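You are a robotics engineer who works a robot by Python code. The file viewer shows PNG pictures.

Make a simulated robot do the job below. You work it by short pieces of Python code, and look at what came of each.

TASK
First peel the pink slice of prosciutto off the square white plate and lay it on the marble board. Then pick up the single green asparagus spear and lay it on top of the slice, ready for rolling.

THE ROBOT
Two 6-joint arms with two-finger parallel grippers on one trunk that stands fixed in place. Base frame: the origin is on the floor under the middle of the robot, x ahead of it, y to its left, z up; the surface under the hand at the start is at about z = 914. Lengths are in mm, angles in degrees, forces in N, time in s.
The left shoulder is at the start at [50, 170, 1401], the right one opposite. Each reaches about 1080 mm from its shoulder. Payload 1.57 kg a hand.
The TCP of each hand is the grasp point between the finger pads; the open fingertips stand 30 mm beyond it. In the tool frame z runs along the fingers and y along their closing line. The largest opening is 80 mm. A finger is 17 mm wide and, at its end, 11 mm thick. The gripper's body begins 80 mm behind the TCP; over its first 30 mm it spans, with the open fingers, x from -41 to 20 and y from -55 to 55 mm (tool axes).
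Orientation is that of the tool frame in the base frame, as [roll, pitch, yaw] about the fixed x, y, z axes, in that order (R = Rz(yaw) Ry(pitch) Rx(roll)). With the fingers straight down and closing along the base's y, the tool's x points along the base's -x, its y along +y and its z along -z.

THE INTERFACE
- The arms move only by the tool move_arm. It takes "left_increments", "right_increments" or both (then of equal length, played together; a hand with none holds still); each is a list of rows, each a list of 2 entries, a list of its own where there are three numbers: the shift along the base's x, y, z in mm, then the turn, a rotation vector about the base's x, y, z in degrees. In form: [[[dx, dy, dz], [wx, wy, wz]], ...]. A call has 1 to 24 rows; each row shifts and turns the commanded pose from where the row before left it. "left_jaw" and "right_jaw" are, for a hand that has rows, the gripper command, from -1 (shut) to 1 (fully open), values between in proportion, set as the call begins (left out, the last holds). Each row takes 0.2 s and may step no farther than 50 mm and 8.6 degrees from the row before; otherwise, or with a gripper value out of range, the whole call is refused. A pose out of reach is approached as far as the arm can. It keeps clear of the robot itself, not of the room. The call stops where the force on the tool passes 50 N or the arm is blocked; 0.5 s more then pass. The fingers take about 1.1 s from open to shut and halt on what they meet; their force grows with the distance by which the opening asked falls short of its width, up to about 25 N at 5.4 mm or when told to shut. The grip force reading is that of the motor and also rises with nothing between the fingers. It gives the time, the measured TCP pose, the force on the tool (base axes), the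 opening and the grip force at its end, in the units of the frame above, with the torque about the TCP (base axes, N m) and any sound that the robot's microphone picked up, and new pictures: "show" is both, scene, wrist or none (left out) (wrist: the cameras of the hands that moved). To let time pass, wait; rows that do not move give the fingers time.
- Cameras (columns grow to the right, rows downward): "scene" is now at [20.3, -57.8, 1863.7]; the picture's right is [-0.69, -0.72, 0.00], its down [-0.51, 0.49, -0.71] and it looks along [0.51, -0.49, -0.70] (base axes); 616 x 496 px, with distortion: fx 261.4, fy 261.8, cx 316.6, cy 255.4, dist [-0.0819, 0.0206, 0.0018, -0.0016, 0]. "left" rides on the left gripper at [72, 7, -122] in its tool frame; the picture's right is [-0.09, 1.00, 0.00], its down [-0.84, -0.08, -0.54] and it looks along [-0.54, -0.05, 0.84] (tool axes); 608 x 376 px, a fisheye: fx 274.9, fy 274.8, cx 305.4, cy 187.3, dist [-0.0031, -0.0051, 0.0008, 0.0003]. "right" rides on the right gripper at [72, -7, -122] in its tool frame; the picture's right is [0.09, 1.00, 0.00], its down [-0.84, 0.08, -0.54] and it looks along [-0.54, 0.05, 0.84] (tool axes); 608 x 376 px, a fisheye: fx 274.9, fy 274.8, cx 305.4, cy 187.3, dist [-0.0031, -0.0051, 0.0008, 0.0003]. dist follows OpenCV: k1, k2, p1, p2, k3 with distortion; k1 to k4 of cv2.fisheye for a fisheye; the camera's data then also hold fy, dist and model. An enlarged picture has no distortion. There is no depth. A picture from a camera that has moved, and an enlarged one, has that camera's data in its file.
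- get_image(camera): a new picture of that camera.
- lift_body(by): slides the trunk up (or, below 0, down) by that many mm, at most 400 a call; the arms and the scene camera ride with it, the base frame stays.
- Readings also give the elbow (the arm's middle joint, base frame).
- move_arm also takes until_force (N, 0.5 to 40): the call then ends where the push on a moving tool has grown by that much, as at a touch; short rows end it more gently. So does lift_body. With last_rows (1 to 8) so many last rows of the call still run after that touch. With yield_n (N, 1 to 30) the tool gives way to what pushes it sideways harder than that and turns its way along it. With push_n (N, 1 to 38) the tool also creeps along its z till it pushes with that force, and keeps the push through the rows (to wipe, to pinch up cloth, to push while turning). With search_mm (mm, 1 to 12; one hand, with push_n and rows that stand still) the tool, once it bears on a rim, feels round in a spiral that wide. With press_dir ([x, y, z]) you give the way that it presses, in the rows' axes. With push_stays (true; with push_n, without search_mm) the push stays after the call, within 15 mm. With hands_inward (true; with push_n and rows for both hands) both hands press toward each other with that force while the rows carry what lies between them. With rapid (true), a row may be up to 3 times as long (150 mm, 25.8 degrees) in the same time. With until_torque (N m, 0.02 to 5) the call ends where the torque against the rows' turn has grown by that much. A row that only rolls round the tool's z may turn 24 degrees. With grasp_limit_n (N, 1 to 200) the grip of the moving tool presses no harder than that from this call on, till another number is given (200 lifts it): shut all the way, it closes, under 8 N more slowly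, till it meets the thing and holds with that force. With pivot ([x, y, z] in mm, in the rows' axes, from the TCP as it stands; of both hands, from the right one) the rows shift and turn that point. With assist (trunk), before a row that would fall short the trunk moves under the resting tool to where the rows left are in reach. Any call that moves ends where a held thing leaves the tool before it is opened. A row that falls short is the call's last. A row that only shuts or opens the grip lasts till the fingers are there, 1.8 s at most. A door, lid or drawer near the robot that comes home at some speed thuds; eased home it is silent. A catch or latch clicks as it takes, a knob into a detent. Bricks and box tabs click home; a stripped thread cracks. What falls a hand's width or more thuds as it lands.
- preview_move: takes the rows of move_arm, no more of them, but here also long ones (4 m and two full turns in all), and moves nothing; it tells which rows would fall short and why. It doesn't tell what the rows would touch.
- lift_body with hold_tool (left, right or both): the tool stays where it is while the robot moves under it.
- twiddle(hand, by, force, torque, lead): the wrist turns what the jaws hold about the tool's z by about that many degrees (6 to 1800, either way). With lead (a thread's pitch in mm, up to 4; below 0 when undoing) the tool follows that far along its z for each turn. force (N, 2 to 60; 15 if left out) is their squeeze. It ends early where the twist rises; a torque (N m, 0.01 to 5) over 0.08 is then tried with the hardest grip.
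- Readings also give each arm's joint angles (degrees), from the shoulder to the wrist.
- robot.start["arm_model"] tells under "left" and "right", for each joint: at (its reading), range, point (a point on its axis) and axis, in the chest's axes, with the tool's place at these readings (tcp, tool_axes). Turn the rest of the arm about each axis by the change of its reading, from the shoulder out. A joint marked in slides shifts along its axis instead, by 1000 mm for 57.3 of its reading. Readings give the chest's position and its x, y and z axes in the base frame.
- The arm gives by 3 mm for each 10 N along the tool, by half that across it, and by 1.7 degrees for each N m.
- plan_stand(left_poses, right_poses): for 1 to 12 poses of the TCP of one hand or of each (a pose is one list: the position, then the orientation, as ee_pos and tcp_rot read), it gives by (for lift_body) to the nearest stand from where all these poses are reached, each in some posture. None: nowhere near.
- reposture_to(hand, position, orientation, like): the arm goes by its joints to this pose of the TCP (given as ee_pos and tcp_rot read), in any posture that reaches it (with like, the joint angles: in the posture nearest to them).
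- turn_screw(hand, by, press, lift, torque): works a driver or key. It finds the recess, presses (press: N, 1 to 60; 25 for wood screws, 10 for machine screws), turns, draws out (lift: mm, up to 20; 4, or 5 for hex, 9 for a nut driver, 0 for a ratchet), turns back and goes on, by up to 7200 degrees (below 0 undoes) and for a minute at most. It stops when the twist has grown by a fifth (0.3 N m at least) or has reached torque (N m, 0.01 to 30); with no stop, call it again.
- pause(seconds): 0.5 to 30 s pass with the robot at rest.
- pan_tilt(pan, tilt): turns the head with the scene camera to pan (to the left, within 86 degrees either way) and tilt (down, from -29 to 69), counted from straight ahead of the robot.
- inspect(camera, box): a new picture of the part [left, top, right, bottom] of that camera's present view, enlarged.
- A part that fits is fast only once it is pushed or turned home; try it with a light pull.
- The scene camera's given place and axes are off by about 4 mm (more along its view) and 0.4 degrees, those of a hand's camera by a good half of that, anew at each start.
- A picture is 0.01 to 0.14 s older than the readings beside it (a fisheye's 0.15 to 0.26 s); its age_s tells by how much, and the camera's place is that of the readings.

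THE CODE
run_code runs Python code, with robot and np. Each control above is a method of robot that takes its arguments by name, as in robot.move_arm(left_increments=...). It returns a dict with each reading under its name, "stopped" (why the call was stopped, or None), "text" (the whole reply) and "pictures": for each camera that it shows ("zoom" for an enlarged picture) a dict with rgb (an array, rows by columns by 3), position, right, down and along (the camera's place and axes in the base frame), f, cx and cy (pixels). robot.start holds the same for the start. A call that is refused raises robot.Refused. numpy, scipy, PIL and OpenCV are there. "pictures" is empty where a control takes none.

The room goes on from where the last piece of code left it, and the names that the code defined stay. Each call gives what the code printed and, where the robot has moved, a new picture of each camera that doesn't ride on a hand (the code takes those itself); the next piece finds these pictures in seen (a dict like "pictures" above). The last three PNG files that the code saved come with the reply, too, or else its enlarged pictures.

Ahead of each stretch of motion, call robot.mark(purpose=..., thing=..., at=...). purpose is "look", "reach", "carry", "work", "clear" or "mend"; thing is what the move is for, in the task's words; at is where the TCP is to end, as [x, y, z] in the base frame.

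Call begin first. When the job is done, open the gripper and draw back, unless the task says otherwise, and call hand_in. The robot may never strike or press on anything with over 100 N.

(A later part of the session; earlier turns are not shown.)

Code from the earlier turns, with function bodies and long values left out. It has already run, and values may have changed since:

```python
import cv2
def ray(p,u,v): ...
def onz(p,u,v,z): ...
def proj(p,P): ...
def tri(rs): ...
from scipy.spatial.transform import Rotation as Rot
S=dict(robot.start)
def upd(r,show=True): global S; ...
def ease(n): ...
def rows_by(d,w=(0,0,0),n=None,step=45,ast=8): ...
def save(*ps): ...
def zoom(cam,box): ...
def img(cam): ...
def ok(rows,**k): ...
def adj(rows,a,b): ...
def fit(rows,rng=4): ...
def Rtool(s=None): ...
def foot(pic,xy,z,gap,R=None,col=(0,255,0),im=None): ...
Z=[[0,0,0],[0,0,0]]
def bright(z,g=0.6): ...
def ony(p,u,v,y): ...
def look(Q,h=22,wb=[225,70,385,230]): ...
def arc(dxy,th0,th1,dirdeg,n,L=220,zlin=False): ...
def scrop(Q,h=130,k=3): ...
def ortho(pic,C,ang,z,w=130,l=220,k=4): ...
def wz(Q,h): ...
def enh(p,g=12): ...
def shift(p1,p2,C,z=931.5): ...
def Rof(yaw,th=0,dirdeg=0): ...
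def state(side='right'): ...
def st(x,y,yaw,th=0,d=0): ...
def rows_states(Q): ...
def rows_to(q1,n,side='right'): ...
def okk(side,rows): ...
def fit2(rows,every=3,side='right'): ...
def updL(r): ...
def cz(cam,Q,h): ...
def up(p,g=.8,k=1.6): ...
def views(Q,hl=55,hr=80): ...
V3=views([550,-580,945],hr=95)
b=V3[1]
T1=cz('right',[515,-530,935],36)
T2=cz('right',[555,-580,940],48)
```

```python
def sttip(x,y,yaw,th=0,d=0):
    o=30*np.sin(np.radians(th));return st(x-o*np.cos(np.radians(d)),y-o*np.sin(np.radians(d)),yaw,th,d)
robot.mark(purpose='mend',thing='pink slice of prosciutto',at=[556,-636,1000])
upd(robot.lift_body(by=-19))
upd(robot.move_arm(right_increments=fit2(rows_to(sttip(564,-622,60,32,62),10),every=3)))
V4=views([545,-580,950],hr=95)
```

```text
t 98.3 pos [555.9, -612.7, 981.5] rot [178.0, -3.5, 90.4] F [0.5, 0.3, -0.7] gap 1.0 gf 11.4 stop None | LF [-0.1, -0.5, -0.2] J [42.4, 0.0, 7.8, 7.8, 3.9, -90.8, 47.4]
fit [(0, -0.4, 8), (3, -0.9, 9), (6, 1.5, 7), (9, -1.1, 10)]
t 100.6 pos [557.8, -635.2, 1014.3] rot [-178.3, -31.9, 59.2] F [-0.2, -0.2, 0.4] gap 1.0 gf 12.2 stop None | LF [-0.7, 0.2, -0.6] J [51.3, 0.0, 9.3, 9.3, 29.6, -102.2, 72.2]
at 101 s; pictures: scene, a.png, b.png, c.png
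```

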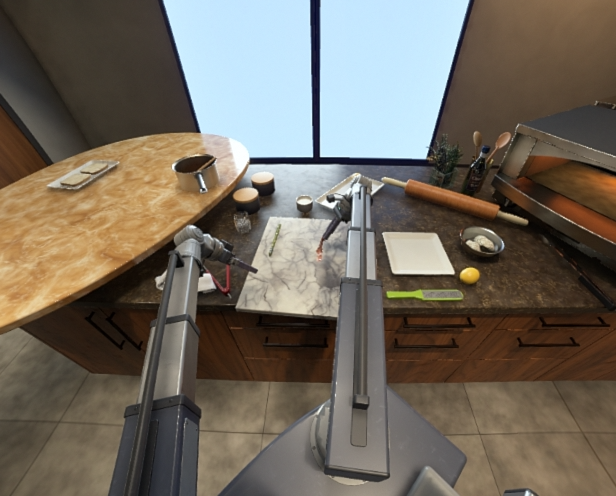

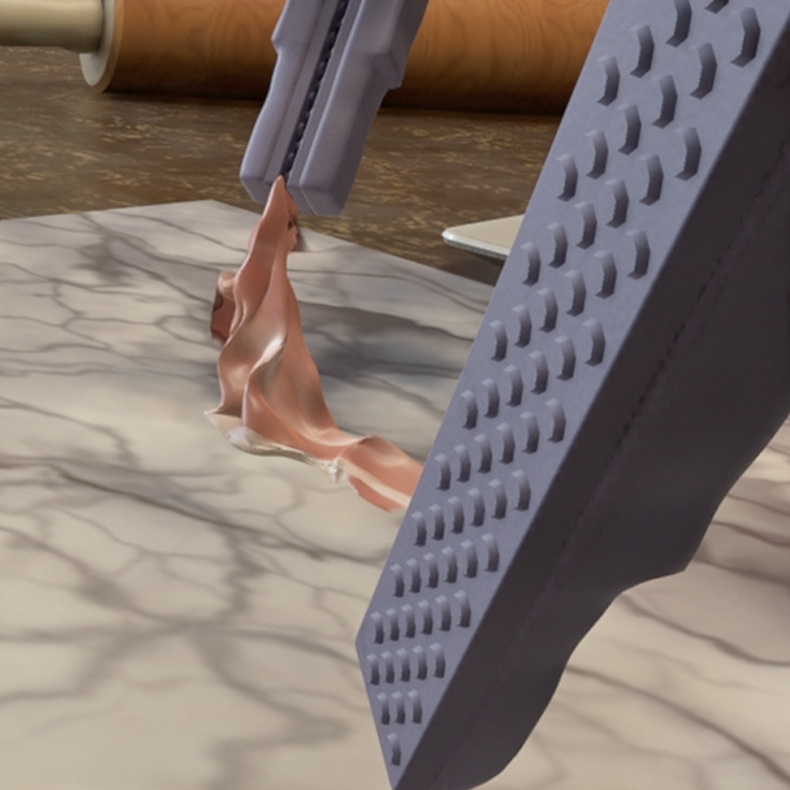

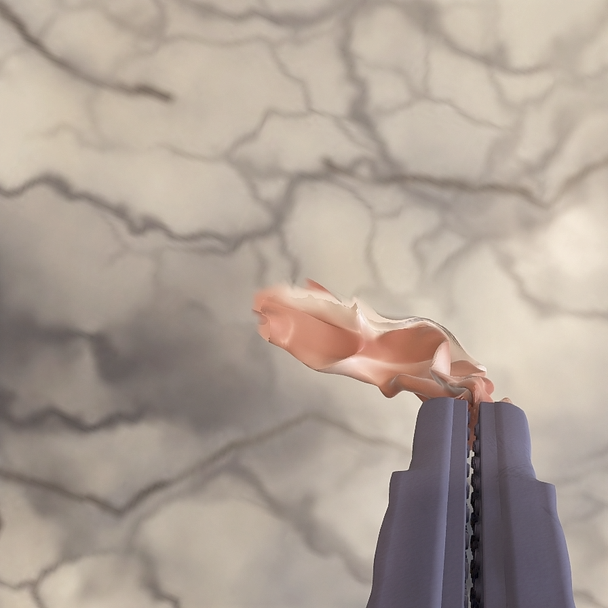

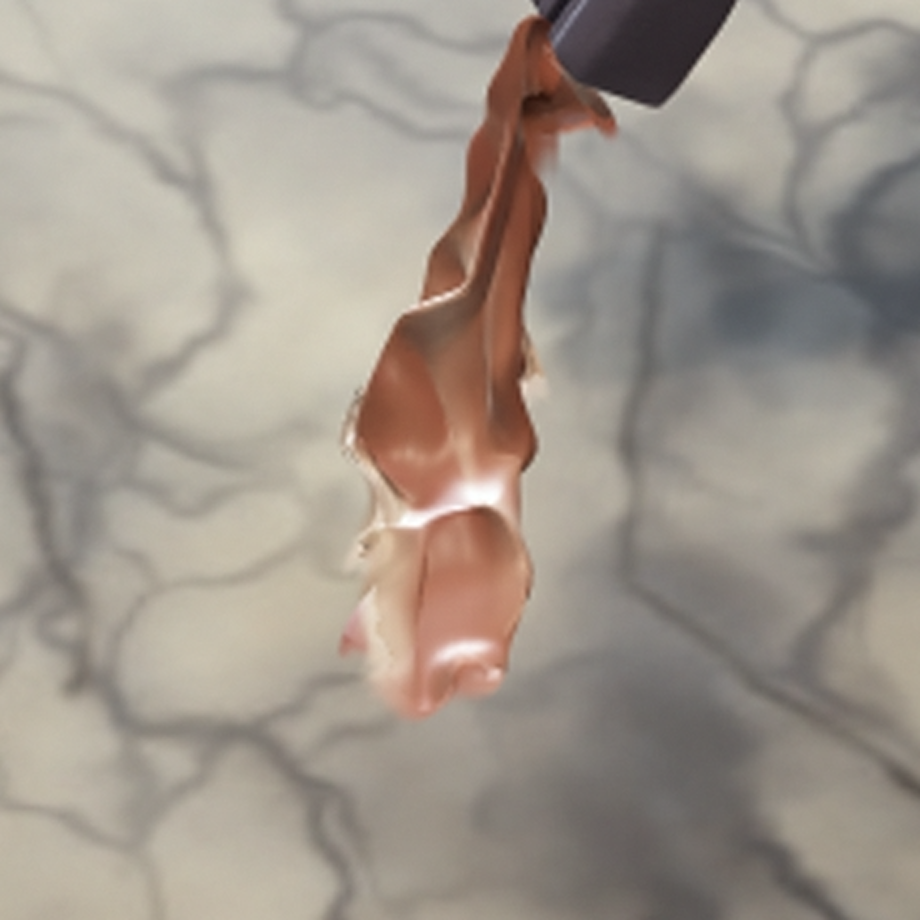

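```python
b=V4[1]
for uv in [(262,305),(295,320),(360,345)]: print(uv,onz(b,*uv,936))
print(onz(V4[2],440,690,936))
g=onz(b,292,319,936);e=onz(b,360,345,936)-onz(b,262,305,936);yawL=np.degrees(np.arctan2(-e[1],-e[0]));print(g,yawL)
q0=state('left');q1=st(g[0],g[1],yawL);n=16
s=np.r_[0,np.cumsum(ease(n))]
Q=[]
for k in s:
    q=q0+(q1-q0)*k;q[3:]=q0[3:]*(1-k**1.6);Q.append(q)
rows=fit2(rows_states(Q),every=2,side='left')
robot.mark(purpose='mend',thing='pink slice of prosciutto',at=[g[0],g[1],966])
updL(robot.move_arm(left_increments=rows,left_jaw=36/40-1,grasp_limit_n=12))
a=cz('left',[535,-570,940],95);c=scrop([535,-570,950],h=230,k=2)
save(foot(a,S['left_ee_pos'],934,36,R=Rot.from_euler('xyz',S['left_tcp_rot'],degrees=True).as_matrix()),img('right'),c)
```

```text
(262, 305) [ 527.9 -552.   936. ]
(295, 320) [ 535.1 -560.6  936. ]
(360, 345) [ 550.1 -576.1  936. ]
[ 525.1 -556.5  936. ]
[ 534.4 -559.9  936. ] 132.68392215081212
fit [(0, -0.4, 8), (2, 0.4, 8), (4, 1.1, 8), (6, -0.4, 8), (8, 0.0, 7), (10, 0.0, 7), (12, -1.1, 6), (14, -0.4, 6), (15, -0.8, 3)]
t 104.9 L pos [535.9, -558.5, 982.9] rot [-179.6, 0.4, 132.6] F [-0.7, -0.2, 0.4] gap 36.0 gf 0.0 stop None J [-56.2, 0.0, 13.4, 13.6, 0.4, -89.5, 8.7] | R [557.8, -635.0, 1014.1] [1.2, 0.9, -0.7] 1.0
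left hand out of reach, approached as far as the arm can: row 16 (row 16: joint 2, 3 at its end (1 is at the shoulder); short by 4.0 mm and 1.0 degrees)
at 105 s; pictures: scene, a.png, b.png, c.png
```

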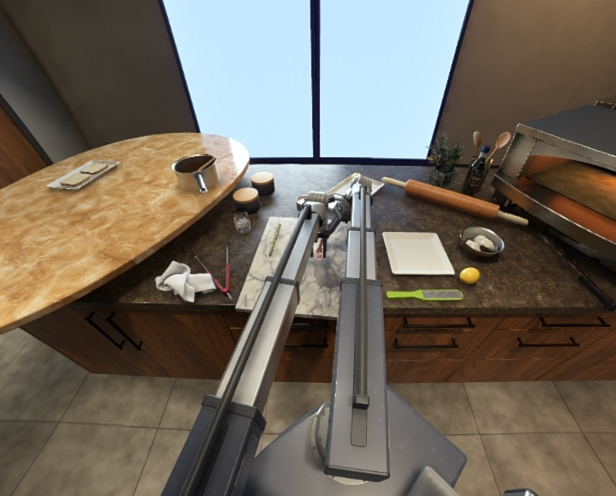

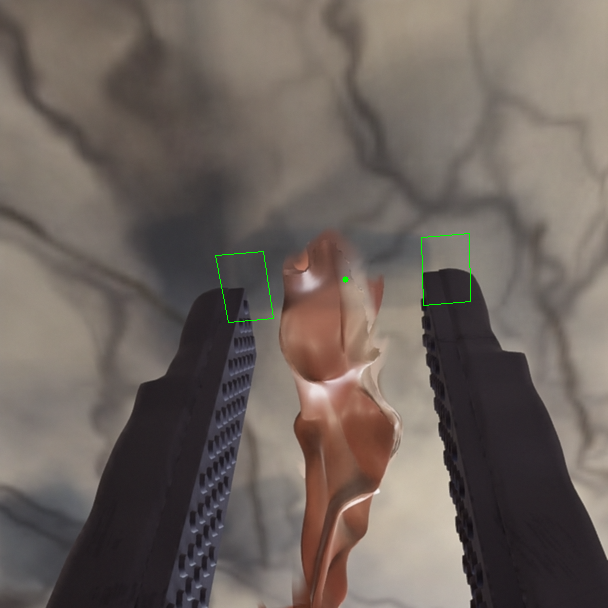

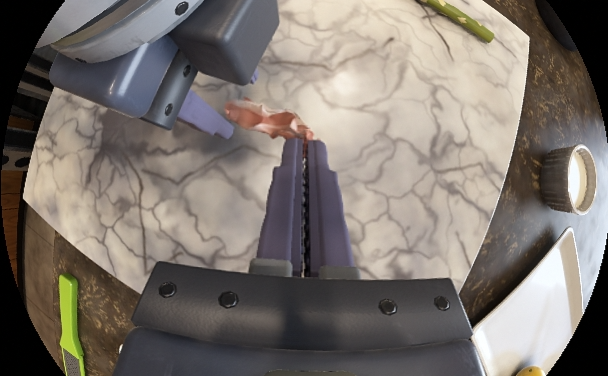

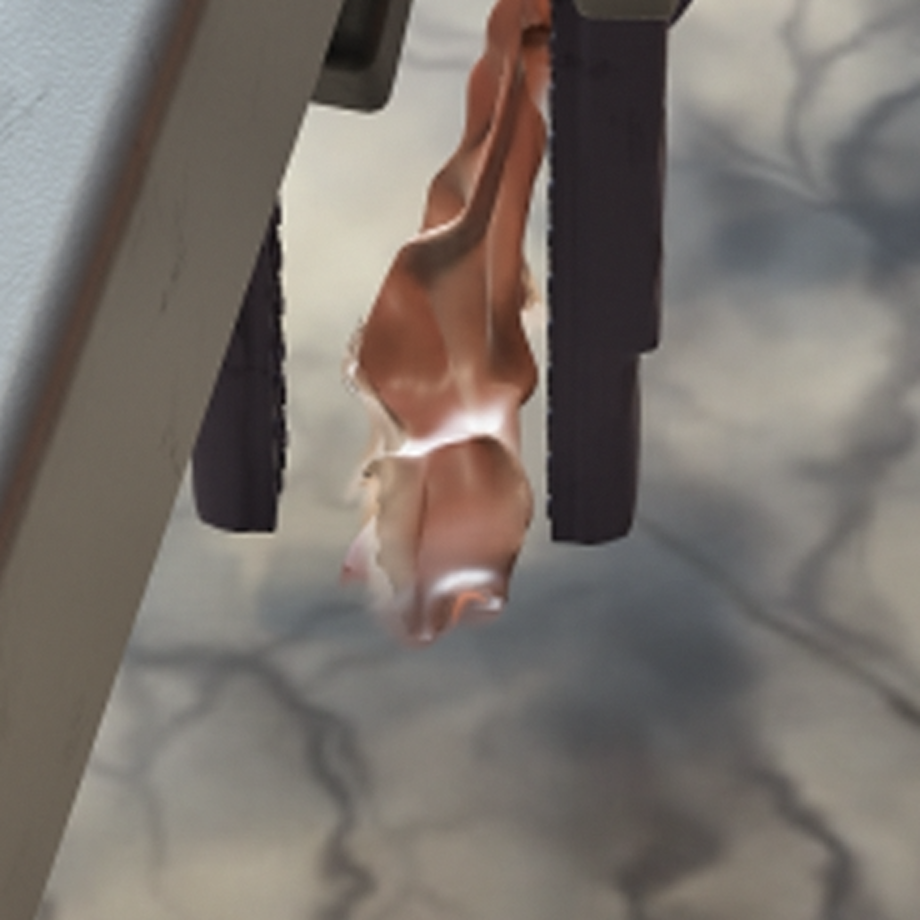

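```python
updL(robot.lift_body(by=965.0-S['left_ee_pos'][2],until_force=3))
updL(robot.move_arm(left_increments=[Z],left_jaw=-1))
a=cz('left',[535,-570,940],80);b=cz('right',[550,-590,945],80)
save(a,b)
```

```text
t 107.0 L pos [536.1, -558.0, 963.7] rot [-179.8, 0.4, 132.6] F [1.1, -0.5, 4.1] gap 36.0 gf 0.2 stop the force on the tool changed by as much as was asked; the commanded pose is now the measured one J [-56.2, 0.0, 13.4, 13.6, 0.2, -89.5, 8.8] | R [557.6, -636.2, 997.5] [-0.3, 0.5, 0.6] 1.0
t 109.2 L pos [535.8, -558.2, 963.7] rot [-179.9, 0.6, 132.5] F [0.2, -0.1, 2.7] gap 2.0 gf 20.6 stop None J [-56.3, 0.0, 13.5, 13.6, 0.1, -89.5, 8.8] | R [557.8, -636.1, 997.4] [0.1, -1.5, 0.5] 1.0
at 109 s; pictures: scene, a.png, b.png
```

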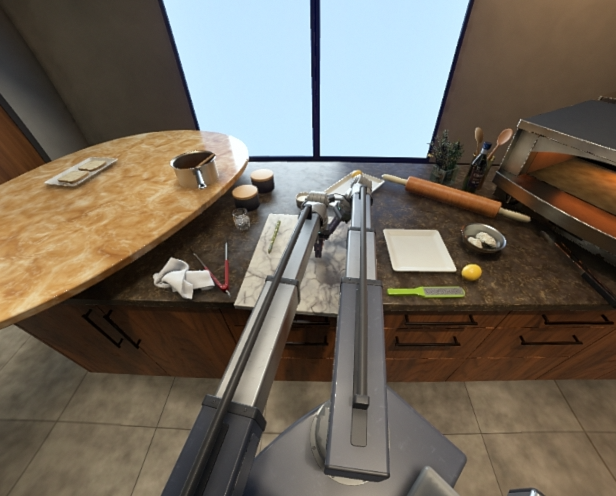

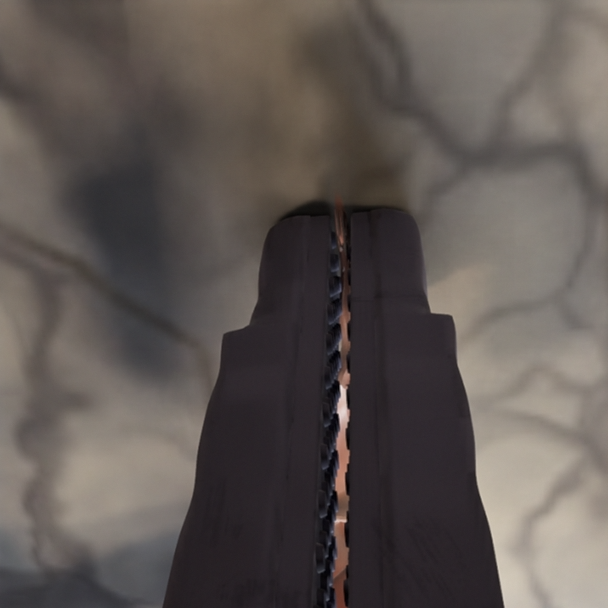

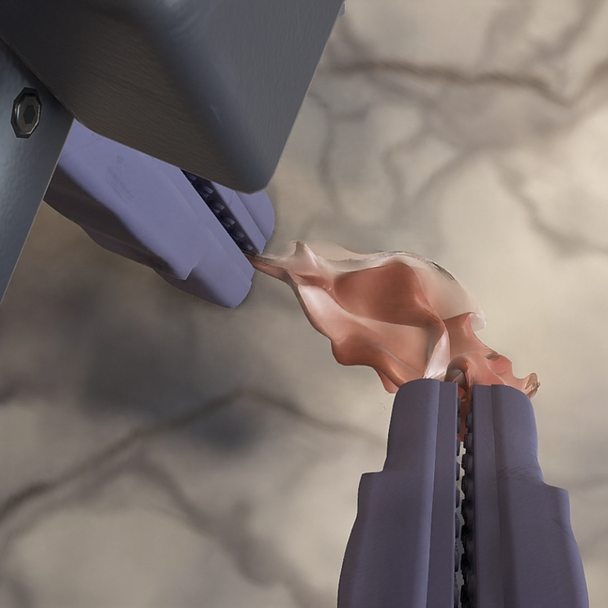

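```python
def both(ql,qr,n,**k):
    rl=fit2(rows_to(ql,n,'left'),every=3,side='left');rr=fit2(rows_to(qr,n,'right'),every=3,side='right')
    t=robot.preview_move(left_increments=rl,right_increments=rr)['text'];print(t)
    assert 'every row' in t
    updL(robot.move_arm(left_increments=rl,right_increments=rr,**k))
def tips(side,a=0):
    R=Rot.from_euler('xyz',S[side+'_tcp_rot'],degrees=True);return np.array(S[side+'_ee_pos'])+R.apply([a,0,30])
robot.mark(purpose='mend',thing='pink slice of prosciutto',at=[590,-469,1060])
updL(robot.lift_body(by=72))
both(sttip(584,-482,85,28,-110),sttip(545,-590,40,28,65),12)
print(tips('left',-8),tips('right',7),np.linalg.norm(tips('left',-8)-tips('right',7)))
def views2(dz=-35,h=90):
    Q=(tips('left')+tips('right'))/2+[0,0,dz]
    a=cz('left',Q,h);b=cz('right',Q,h);c=scrop(Q,h=245,k=2);save(bright(a,.85),bright(b,.85),c);return a,b,c
V5=views2()
```

```text
t 110.7 L pos [536.3, -559.4, 1036.9] rot [-179.7, 0.4, 132.4] F [-0.2, -0.5, -0.4] gap 2.0 gf 12.2 stop None J [-56.2, 0.0, 13.5, 13.6, 0.3, -89.5, 8.7] | R [558.1, -636.6, 1068.5] [-0.3, 0.3, -0.7] 1.0
fit [(0, -0.4, 8), (3, 0.4, 6), (6, 0.8, 7), (9, -0.4, 8), (11, -0.4, 8)]
fit [(0, 0.0, 9), (3, 0.0, 7), (6, 0.4, 8), (9, 0.0, 7), (11, -0.4, 8)]
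every row is in reach
t 114.3 L pos [589.3, -469.0, 1063.1] rot [-171.9, 26.7, 87.0] F [-0.9, 0.3, -0.6] gap 2.0 gf 12.5 stop None J [-43.3, 0.0, 11.1, 11.2, 26.0, -79.6, -54.1] | R [539.4, -601.9, 1061.7] [-0.7, 1.2, 0.0] 1.0
[ 584.  -489.2 1040.2] [ 550.4 -585.3 1038.2] 101.7488844908619
at 114 s; pictures: scene, a.png, b.png, c.png
```

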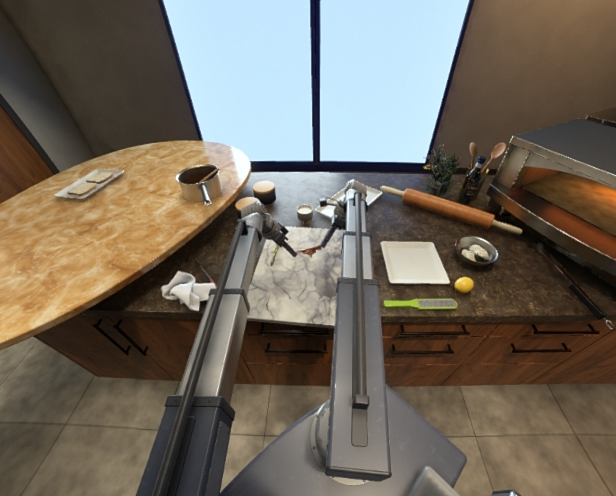

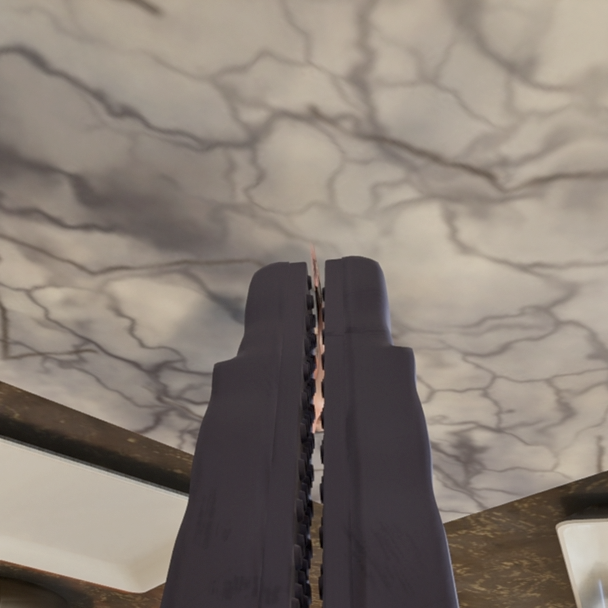

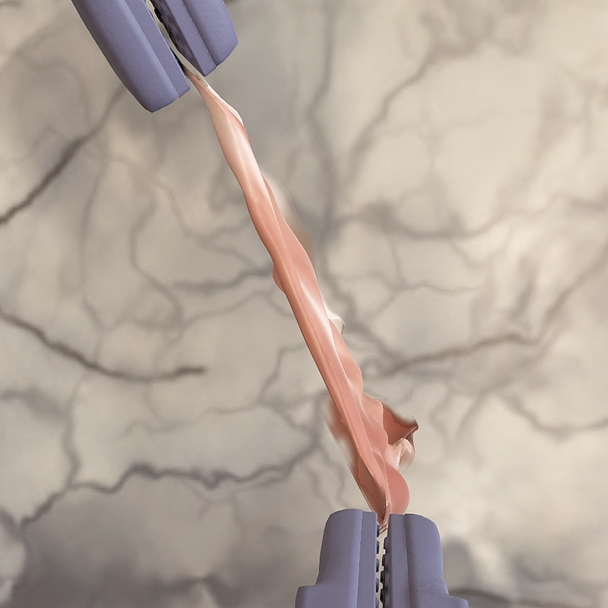

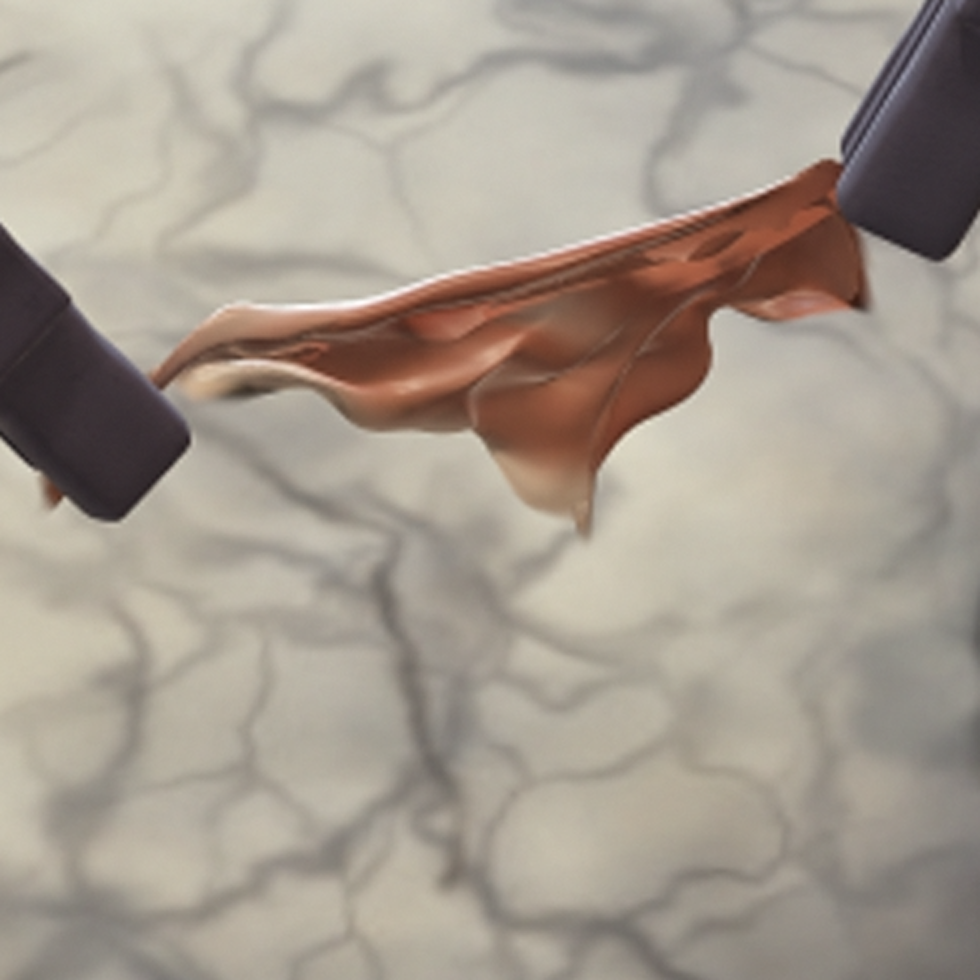

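```python
print('F',tri([ray(V5[2],585,530),ray(V5[1],342,325)]))
def stp(x,y,yaw,th,d,a):
    o=Rof(yaw,th,d).apply([a,0,30]);return st(x-o[0],y-o[1],yaw,th,d)
robot.mark(purpose='mend',thing='pink slice of prosciutto',at=[470,-577,965])
updL(robot.lift_body(by=-53))
pl,pr=tips('left',-8),tips('right',7)
e=(pl-pr)[:2];e/=np.linalg.norm(e);nrm=np.array([-e[1],e[0]]);print(e,nrm)
a_=pl[:2]+40*nrm-3*e;b_=pr[:2]+40*nrm
both(stp(*a_,115,28,-95,-8),stp(*b_,55,28,65,7),7)
V6=views2(-25,75)
```

```text
F (array([ 565.1, -538.7,  996.5]), [11.357653075381087, 11.357653075381123])
t 115.6 L pos [587.0, -468.6, 1009.6] rot [-171.9, 26.7, 87.0] F [-0.1, 0.5, 0.6] gap 2.0 gf 12.3 stop None J [-43.3, 0.0, 11.1, 11.2, 26.0, -79.6, -54.1] | R [537.5, -601.9, 1009.1] [-0.5, 0.3, 0.4] 1.0
[0.3 0.9] [-0.9  0.3]
fit [(0, -0.4, 8), (3, 0.4, 8), (6, 0.4, 8)]
fit [(0, -0.4, 8), (3, 0.8, 7), (6, 0.0, 7)]
every row is in reach
t 117.5 L pos [541.9, -457.2, 1010.7] rot [-165.4, 24.3, 118.2] F [-0.1, 0.4, 0.3] gap 2.0 gf 12.6 stop None J [-46.2, 0.0, 9.2, 9.3, 21.7, -71.5, -22.3] | R [503.0, -588.4, 1009.7] [0.3, 1.2, -0.2] 1.0
at 118 s; pictures: scene, a.png, b.png, c.png
```

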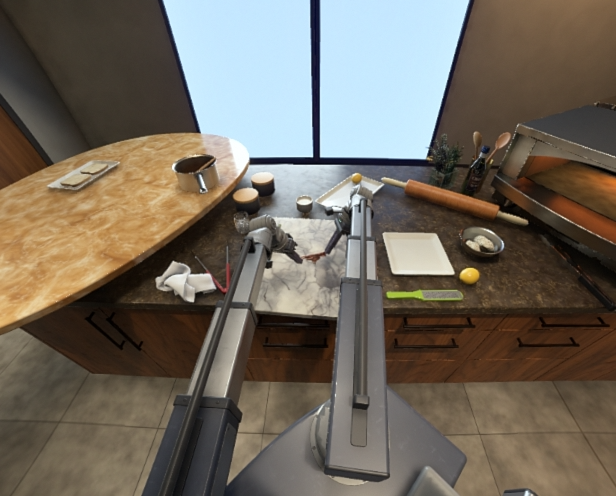

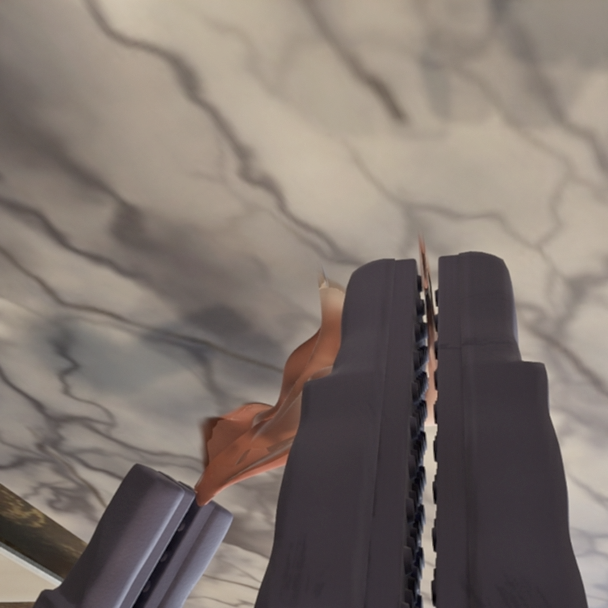

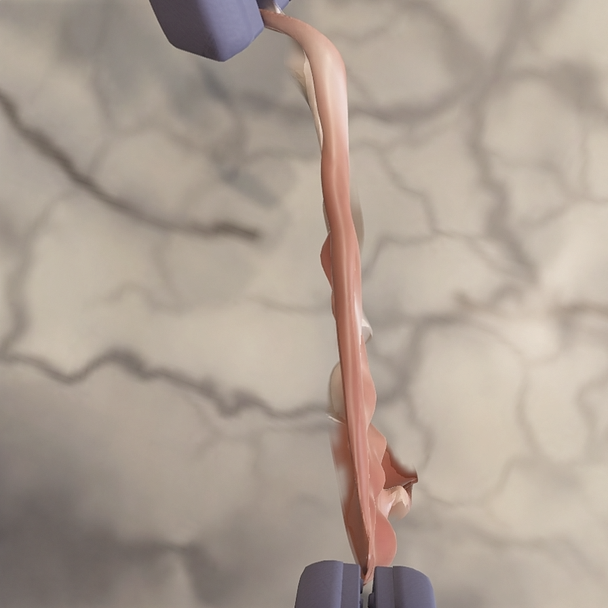

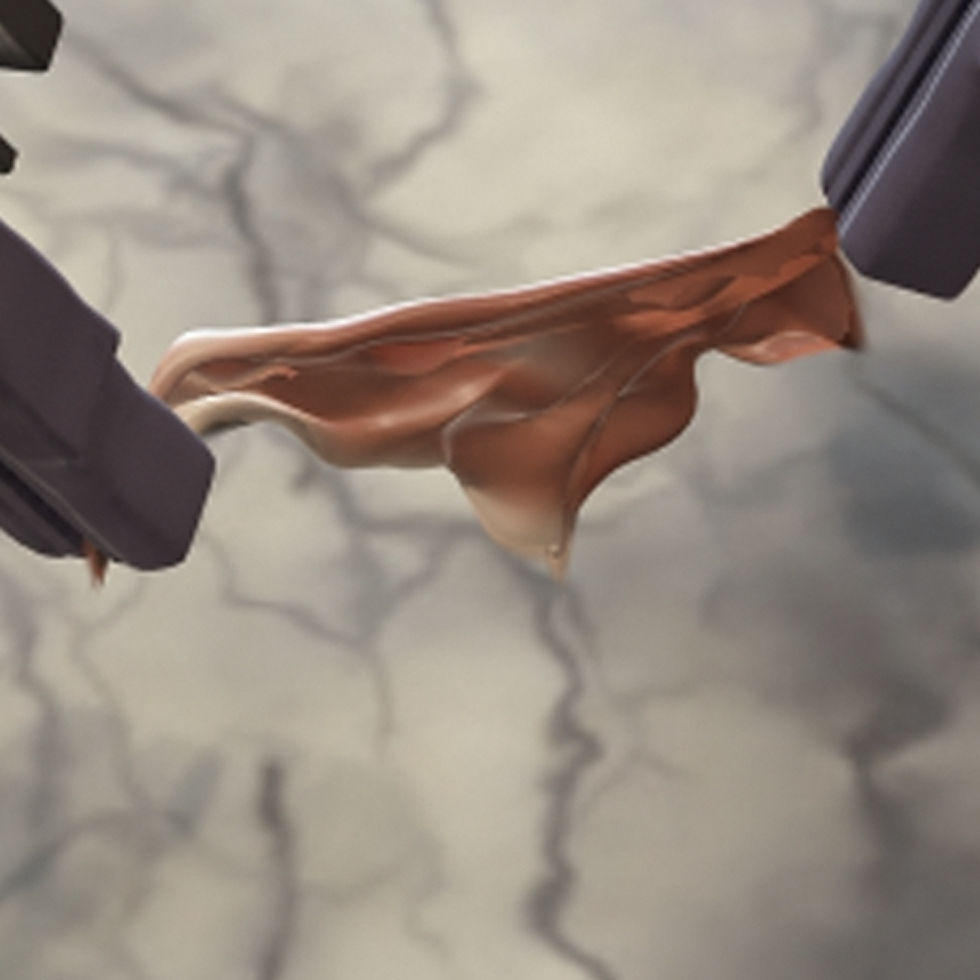

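```python
print('F',tri([ray(V6[2],560,575),ray(V6[0],323,275),ray(V6[1],332,408)]))
print('corner',tri([ray(V6[2],862,348),ray(V6[0],203,420)]))
Q=(tips('left')+2*tips('right'))/3+[0,0,-20]
a=cz('left',Q,34);b=cz('right',Q,48);c=scrop((tips('left')+tips('right'))/2+[0,0,-20],h=190,k=3)
save(up(a,.7,1.5),cv2.resize(bright(b,.85),None,fx=1.5,fy=1.5,interpolation=cv2.INTER_CUBIC),bright(c,.7))
```

```text
F (array([ 521.8, -530.5,  941.3]), [2.0607338683386125, 0.5533823423990057, 1.9045651663164436])
corner (array([ 505.1, -573.2,  965.3]), [0.1043545619896081, 0.10435456198960893])
at 118 s; pictures: a.png, b.png, c.png
```

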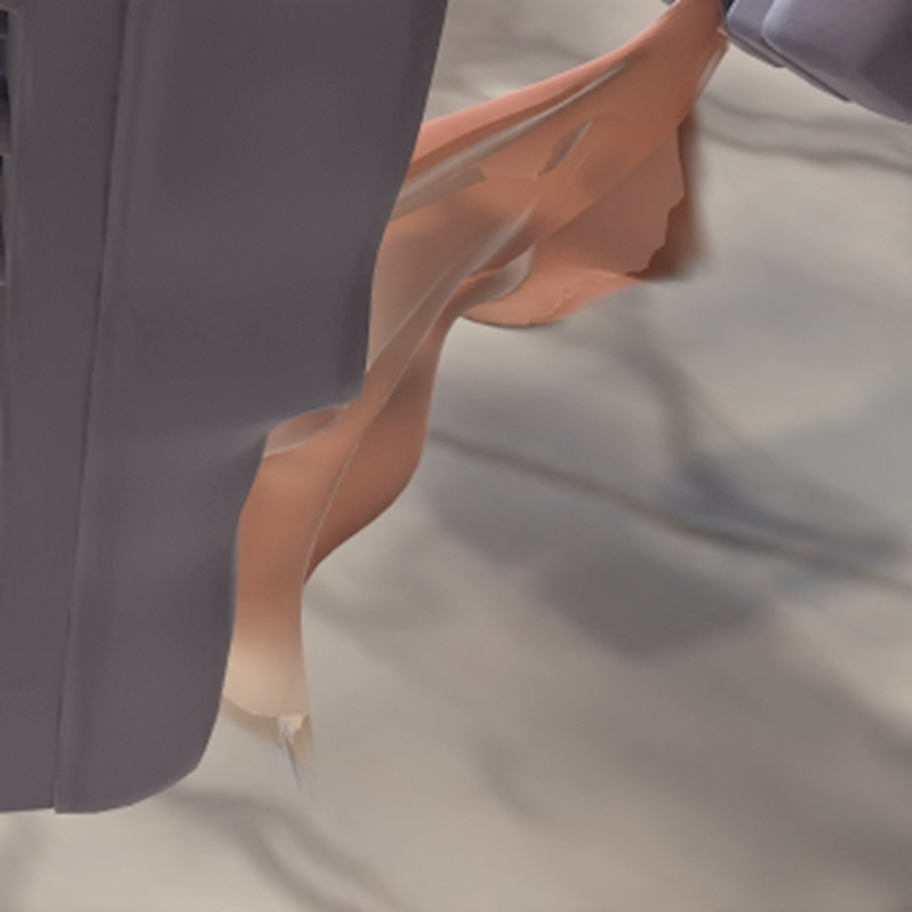

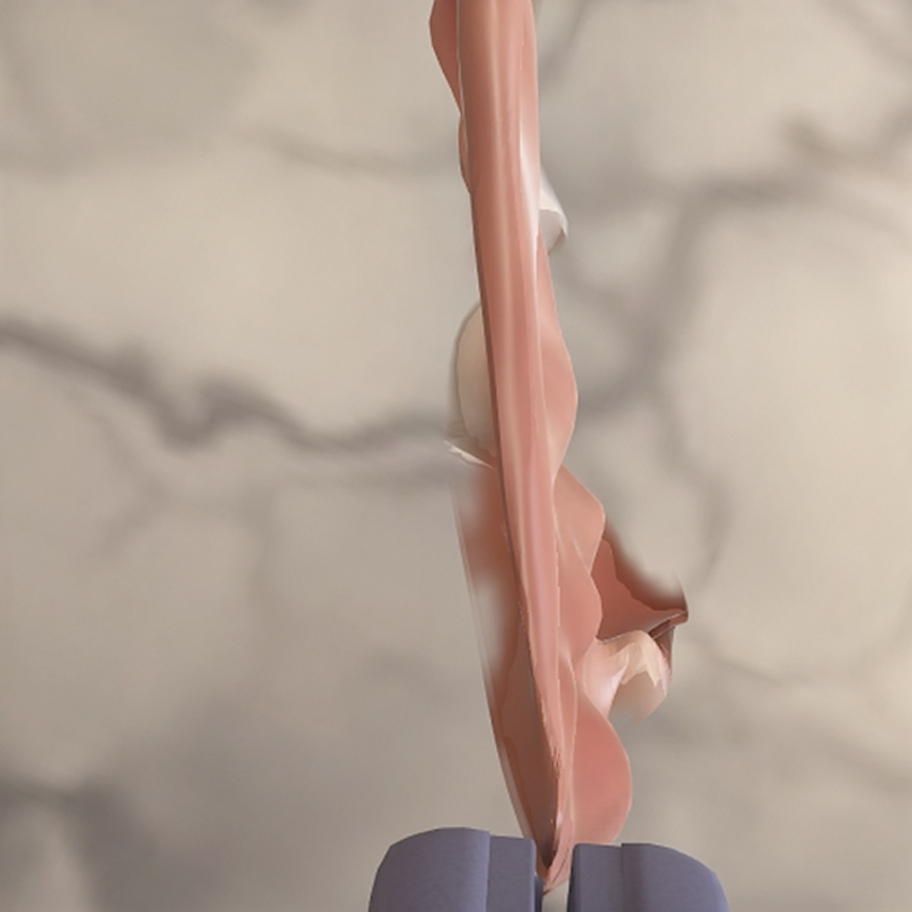

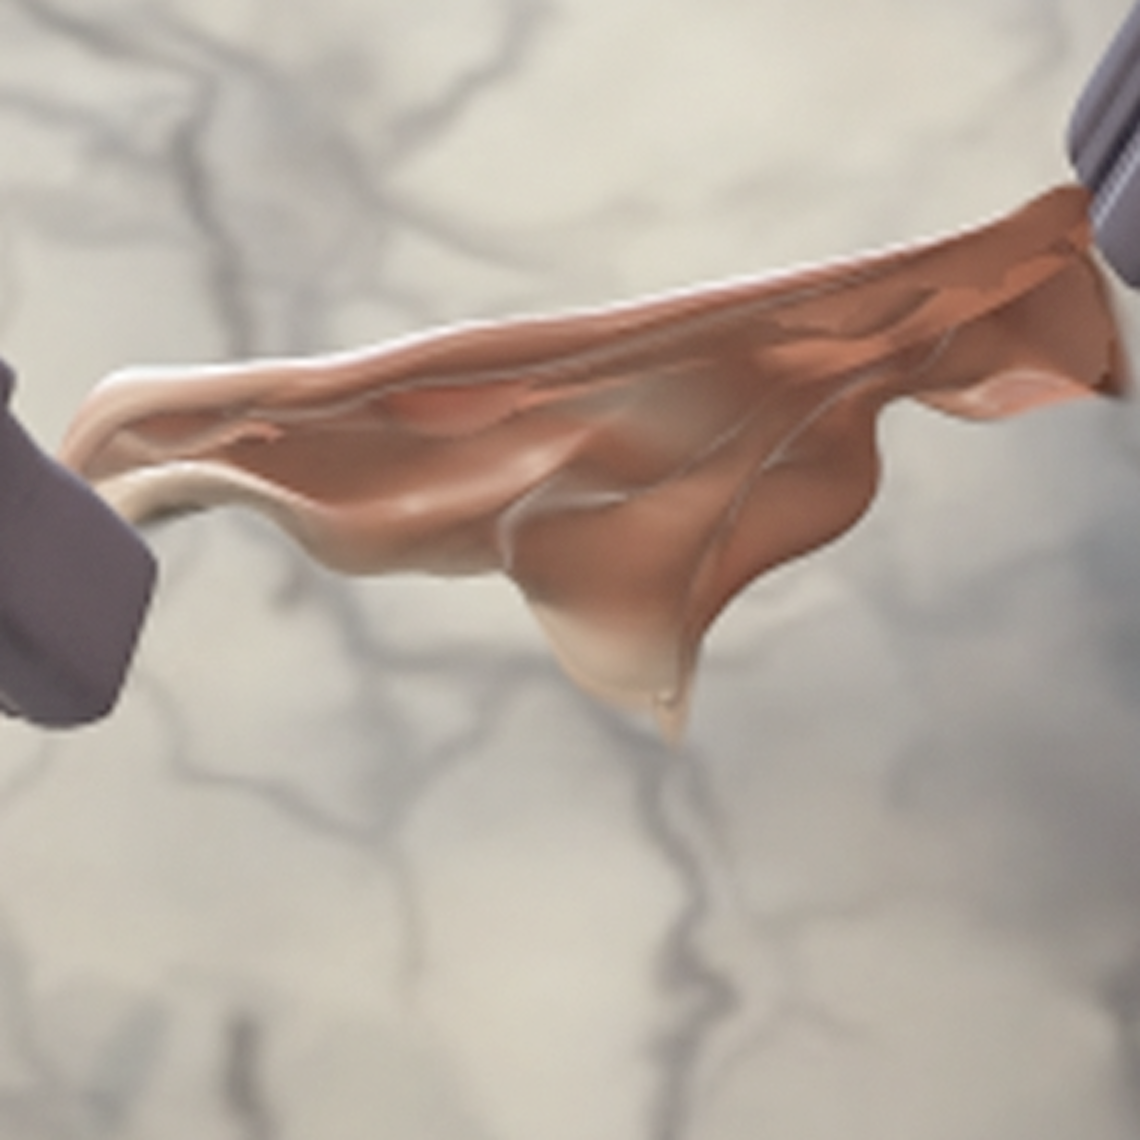

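```python
pl,pr=tips('left',-8),tips('right',7)
a_=pl[:2]+42*nrm;b_=pr[:2]+42*nrm
both(stp(*a_,90,16,-105,-8),stp(*b_,55,16,65,7),8)
V7=views2(-20,75)
```

```text
fit [(0, -0.4, 8), (3, 0.0, 7), (6, 0.4, 6), (7, -0.4, 8)]
fit [(0, -0.8, 9), (3, 0.8, 7), (6, 0.0, 7), (7, 0.4, 8)]
every row is in reach
t 119.7 L pos [505.4, -447.4, 992.5] rot [-175.5, 15.4, 90.9] F [-1.2, -0.5, 0.5] gap 2.0 gf 12.3 stop None J [-49.8, 0.0, 9.4, 9.5, 13.5, -81.0, -41.0] | R [465.2, -571.9, 992.3] [0.3, -0.6, 0.1] 1.0
at 120 s; pictures: scene, a.png, b.png, c.png
```

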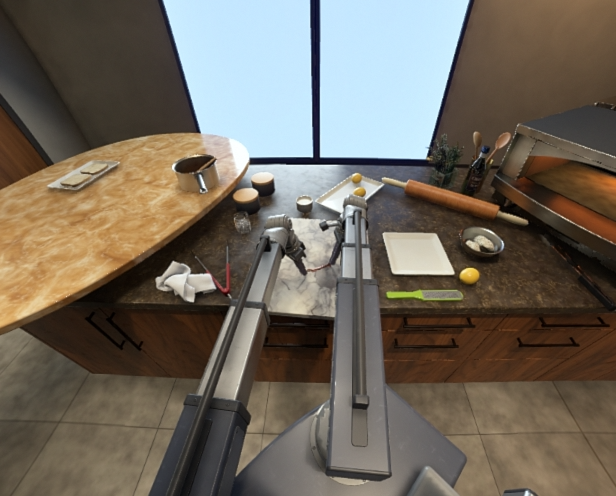

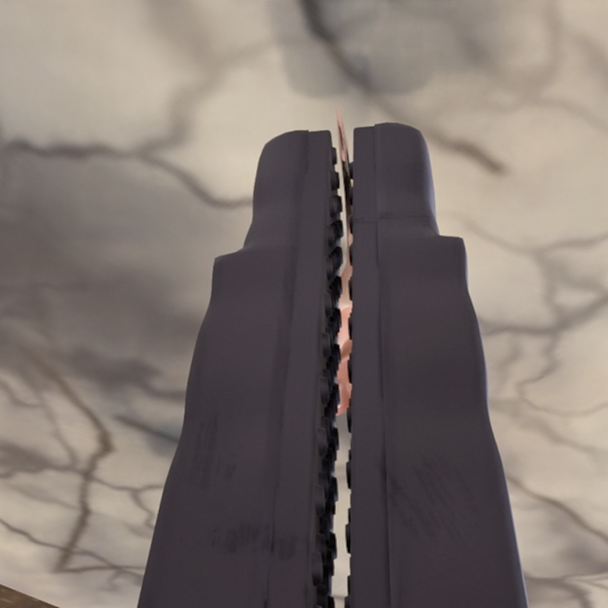

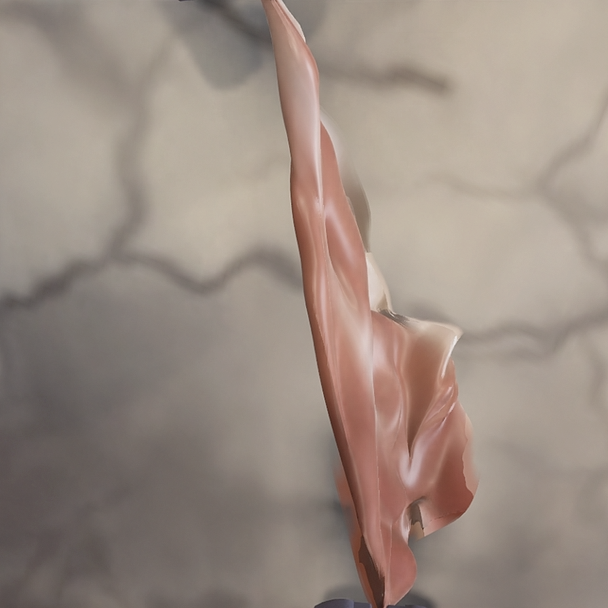

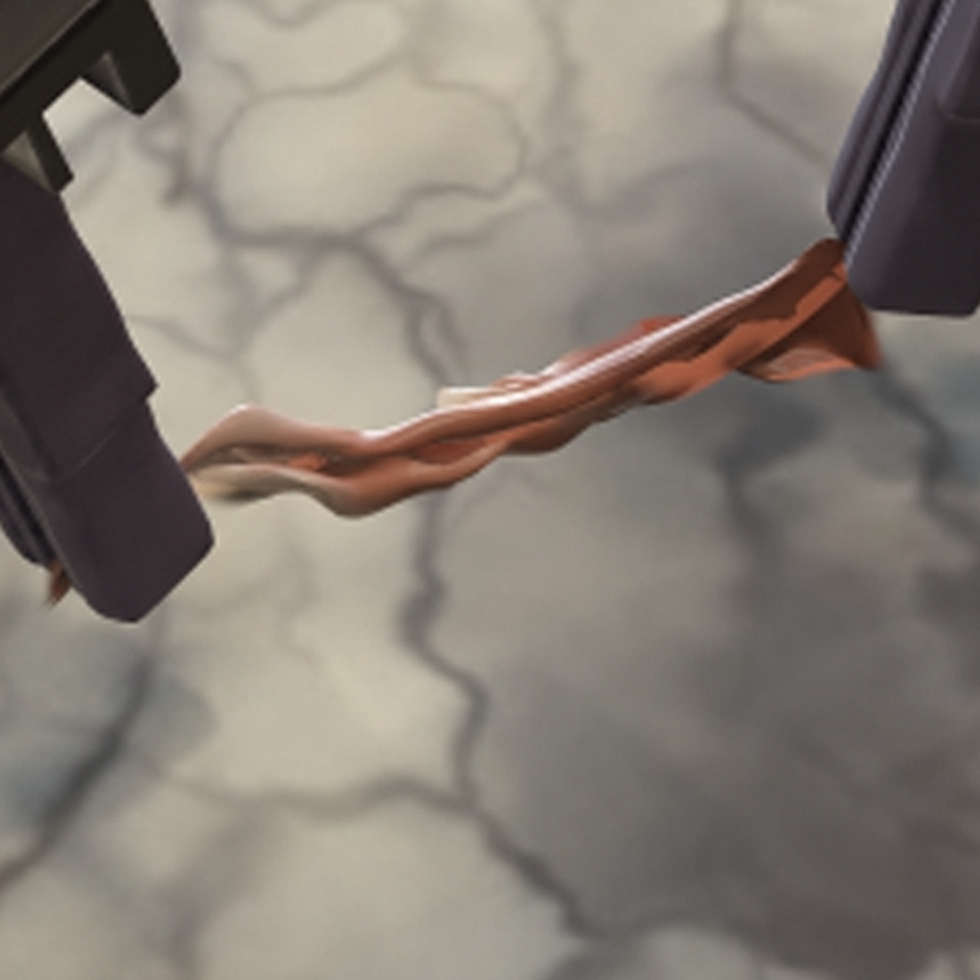

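```python
updL(robot.lift_body(by=-20))
pl,pr=tips('left',-8),tips('right',7)
a_=pl[:2]+22*nrm;b_=pr[:2]+22*nrm
both(stp(*a_,90,18,-105,-8),stp(*b_,65,14,65,7),5)
V8=views2(-5,105)
```

```text
t 120.6 L pos [505.3, -447.9, 972.4] rot [-175.5, 15.4, 90.9] F [-0.4, -0.7, -0.4] gap 2.0 gf 12.5 stop None J [-49.8, 0.0, 9.4, 9.5, 13.5, -81.0, -41.0] | R [465.2, -571.2, 971.7] [-0.8, -0.6, -0.7] 1.0
fit [(0, -0.4, 8), (3, 0.8, 7), (4, 0.0, 7)]
fit [(0, -0.4, 8), (3, 0.8, 7), (4, 0.0, 7)]
every row is in reach
t 122.3 L pos [484.4, -441.4, 975.1] rot [-175.1, 17.2, 90.6] F [-0.7, -0.4, -1.1] gap 2.0 gf 12.8 stop None J [-50.2, 0.0, 8.8, 8.8, 14.8, -79.8, -41.1] | R [445.4, -564.7, 970.0] [-0.3, 0.9, -0.1] 1.0
at 122 s; pictures: scene, a.png, b.png, c.png
```

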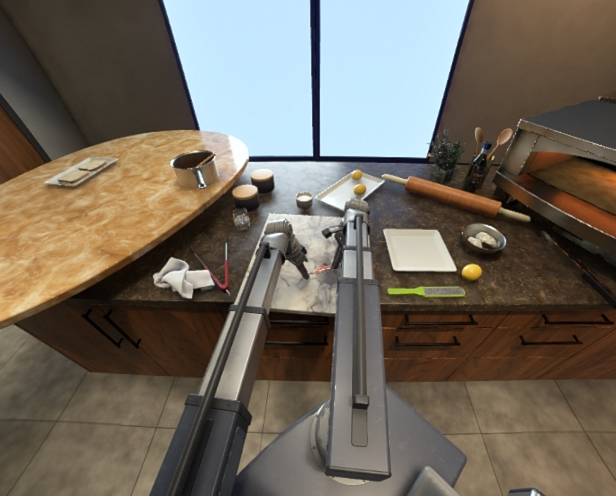

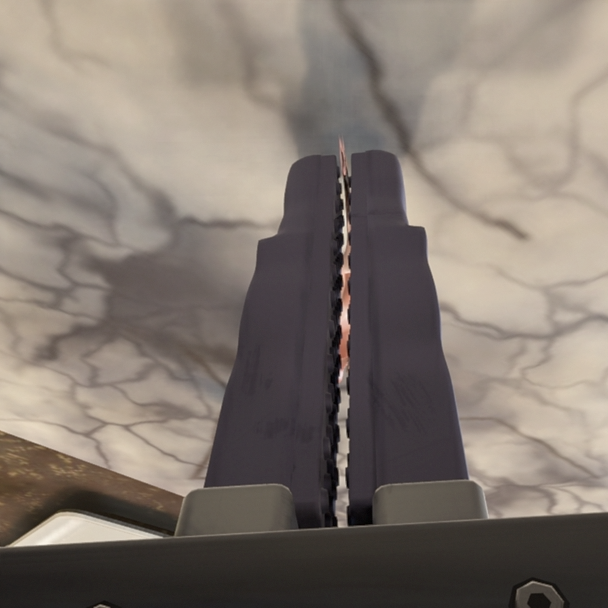

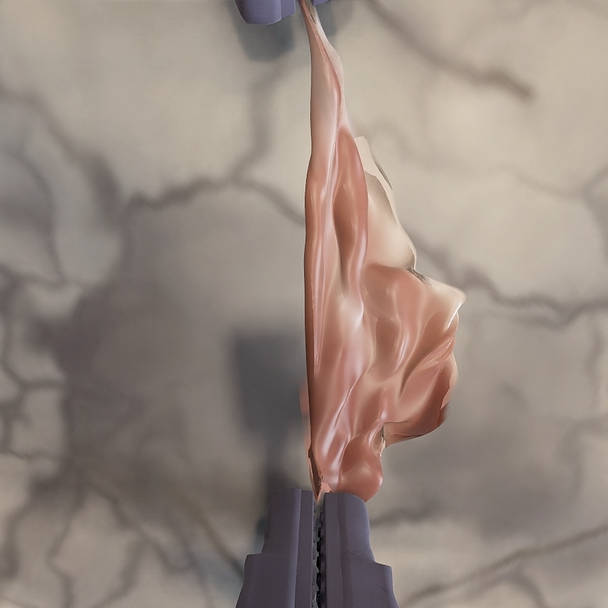

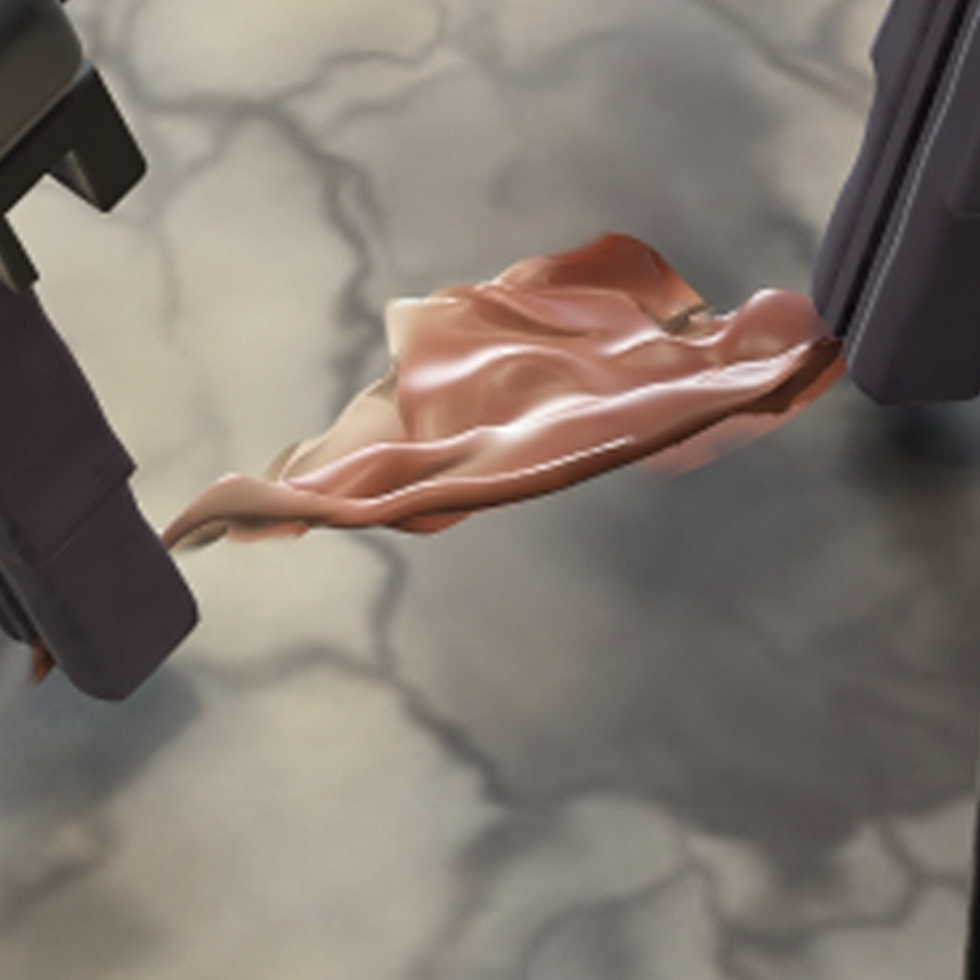

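```python
print('flap top',tri([ray(V8[2],612,236),ray(V8[1],443,422)]))
print('tip',tri([ray(V8[2],703,308),ray(V8[1],386,446)]))
print('F',tri([ray(V8[2],388,303),ray(V8[1],465,296)]))
print('flap base',tri([ray(V8[2],520,263),ray(V8[1],457,365)]))
U0=cz('right',[478,-535,938],50)
robot.mark(purpose='mend',thing='pink slice of prosciutto',at=[478,-545,966])
upd(robot.move_arm(right_increments=[Z],right_jaw=20/40-1))
updL(robot.lift_body(by=22))
U1=cz('right',[478,-535,938],45);c=scrop([475,-525,940],h=200,k=2)
save(cv2.resize(bright(U0,.85),None,fx=1.4,fy=1.4,interpolation=cv2.INTER_CUBIC),cv2.resize(bright(U1,.85),None,fx=1.4,fy=1.4,interpolation=cv2.INTER_CUBIC),c)
```

```text
flap top (array([ 486.3, -545. ,  940.7]), [1.3475793540472256, 1.3475793540473977])
tip (array([ 470.9, -546.2,  937.6]), [1.5582159226195218, 1.5582159226196768])
F (array([ 500.7, -518.3,  936.8]), [1.1422393701964069, 1.1422393701965008])
flap base (array([ 492.9, -533.5,  939.4]), [2.1863236141869797, 2.186323614187198])
t 123.1 pos [445.4, -563.0, 970.9] rot [180.0, -14.3, 64.7] F [0.2, -0.1, 0.1] gap 20.4 gf 0.1 stop None | LF [-0.2, -0.9, 0.1] J [49.8, 0.0, 5.1, 5.0, 12.9, -95.7, 66.2]
t 123.9 L pos [484.6, -440.0, 997.7] rot [-175.1, 17.2, 90.6] F [-0.2, -1.0, -0.2] gap 2.0 gf 12.9 stop None J [-50.2, 0.0, 8.8, 8.8, 14.8, -79.9, -41.1] | R [444.1, -563.1, 993.7] [-0.3, 0.1, -0.2] 20.4
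at 124 s; pictures: scene, a.png, b.png, c.png
```

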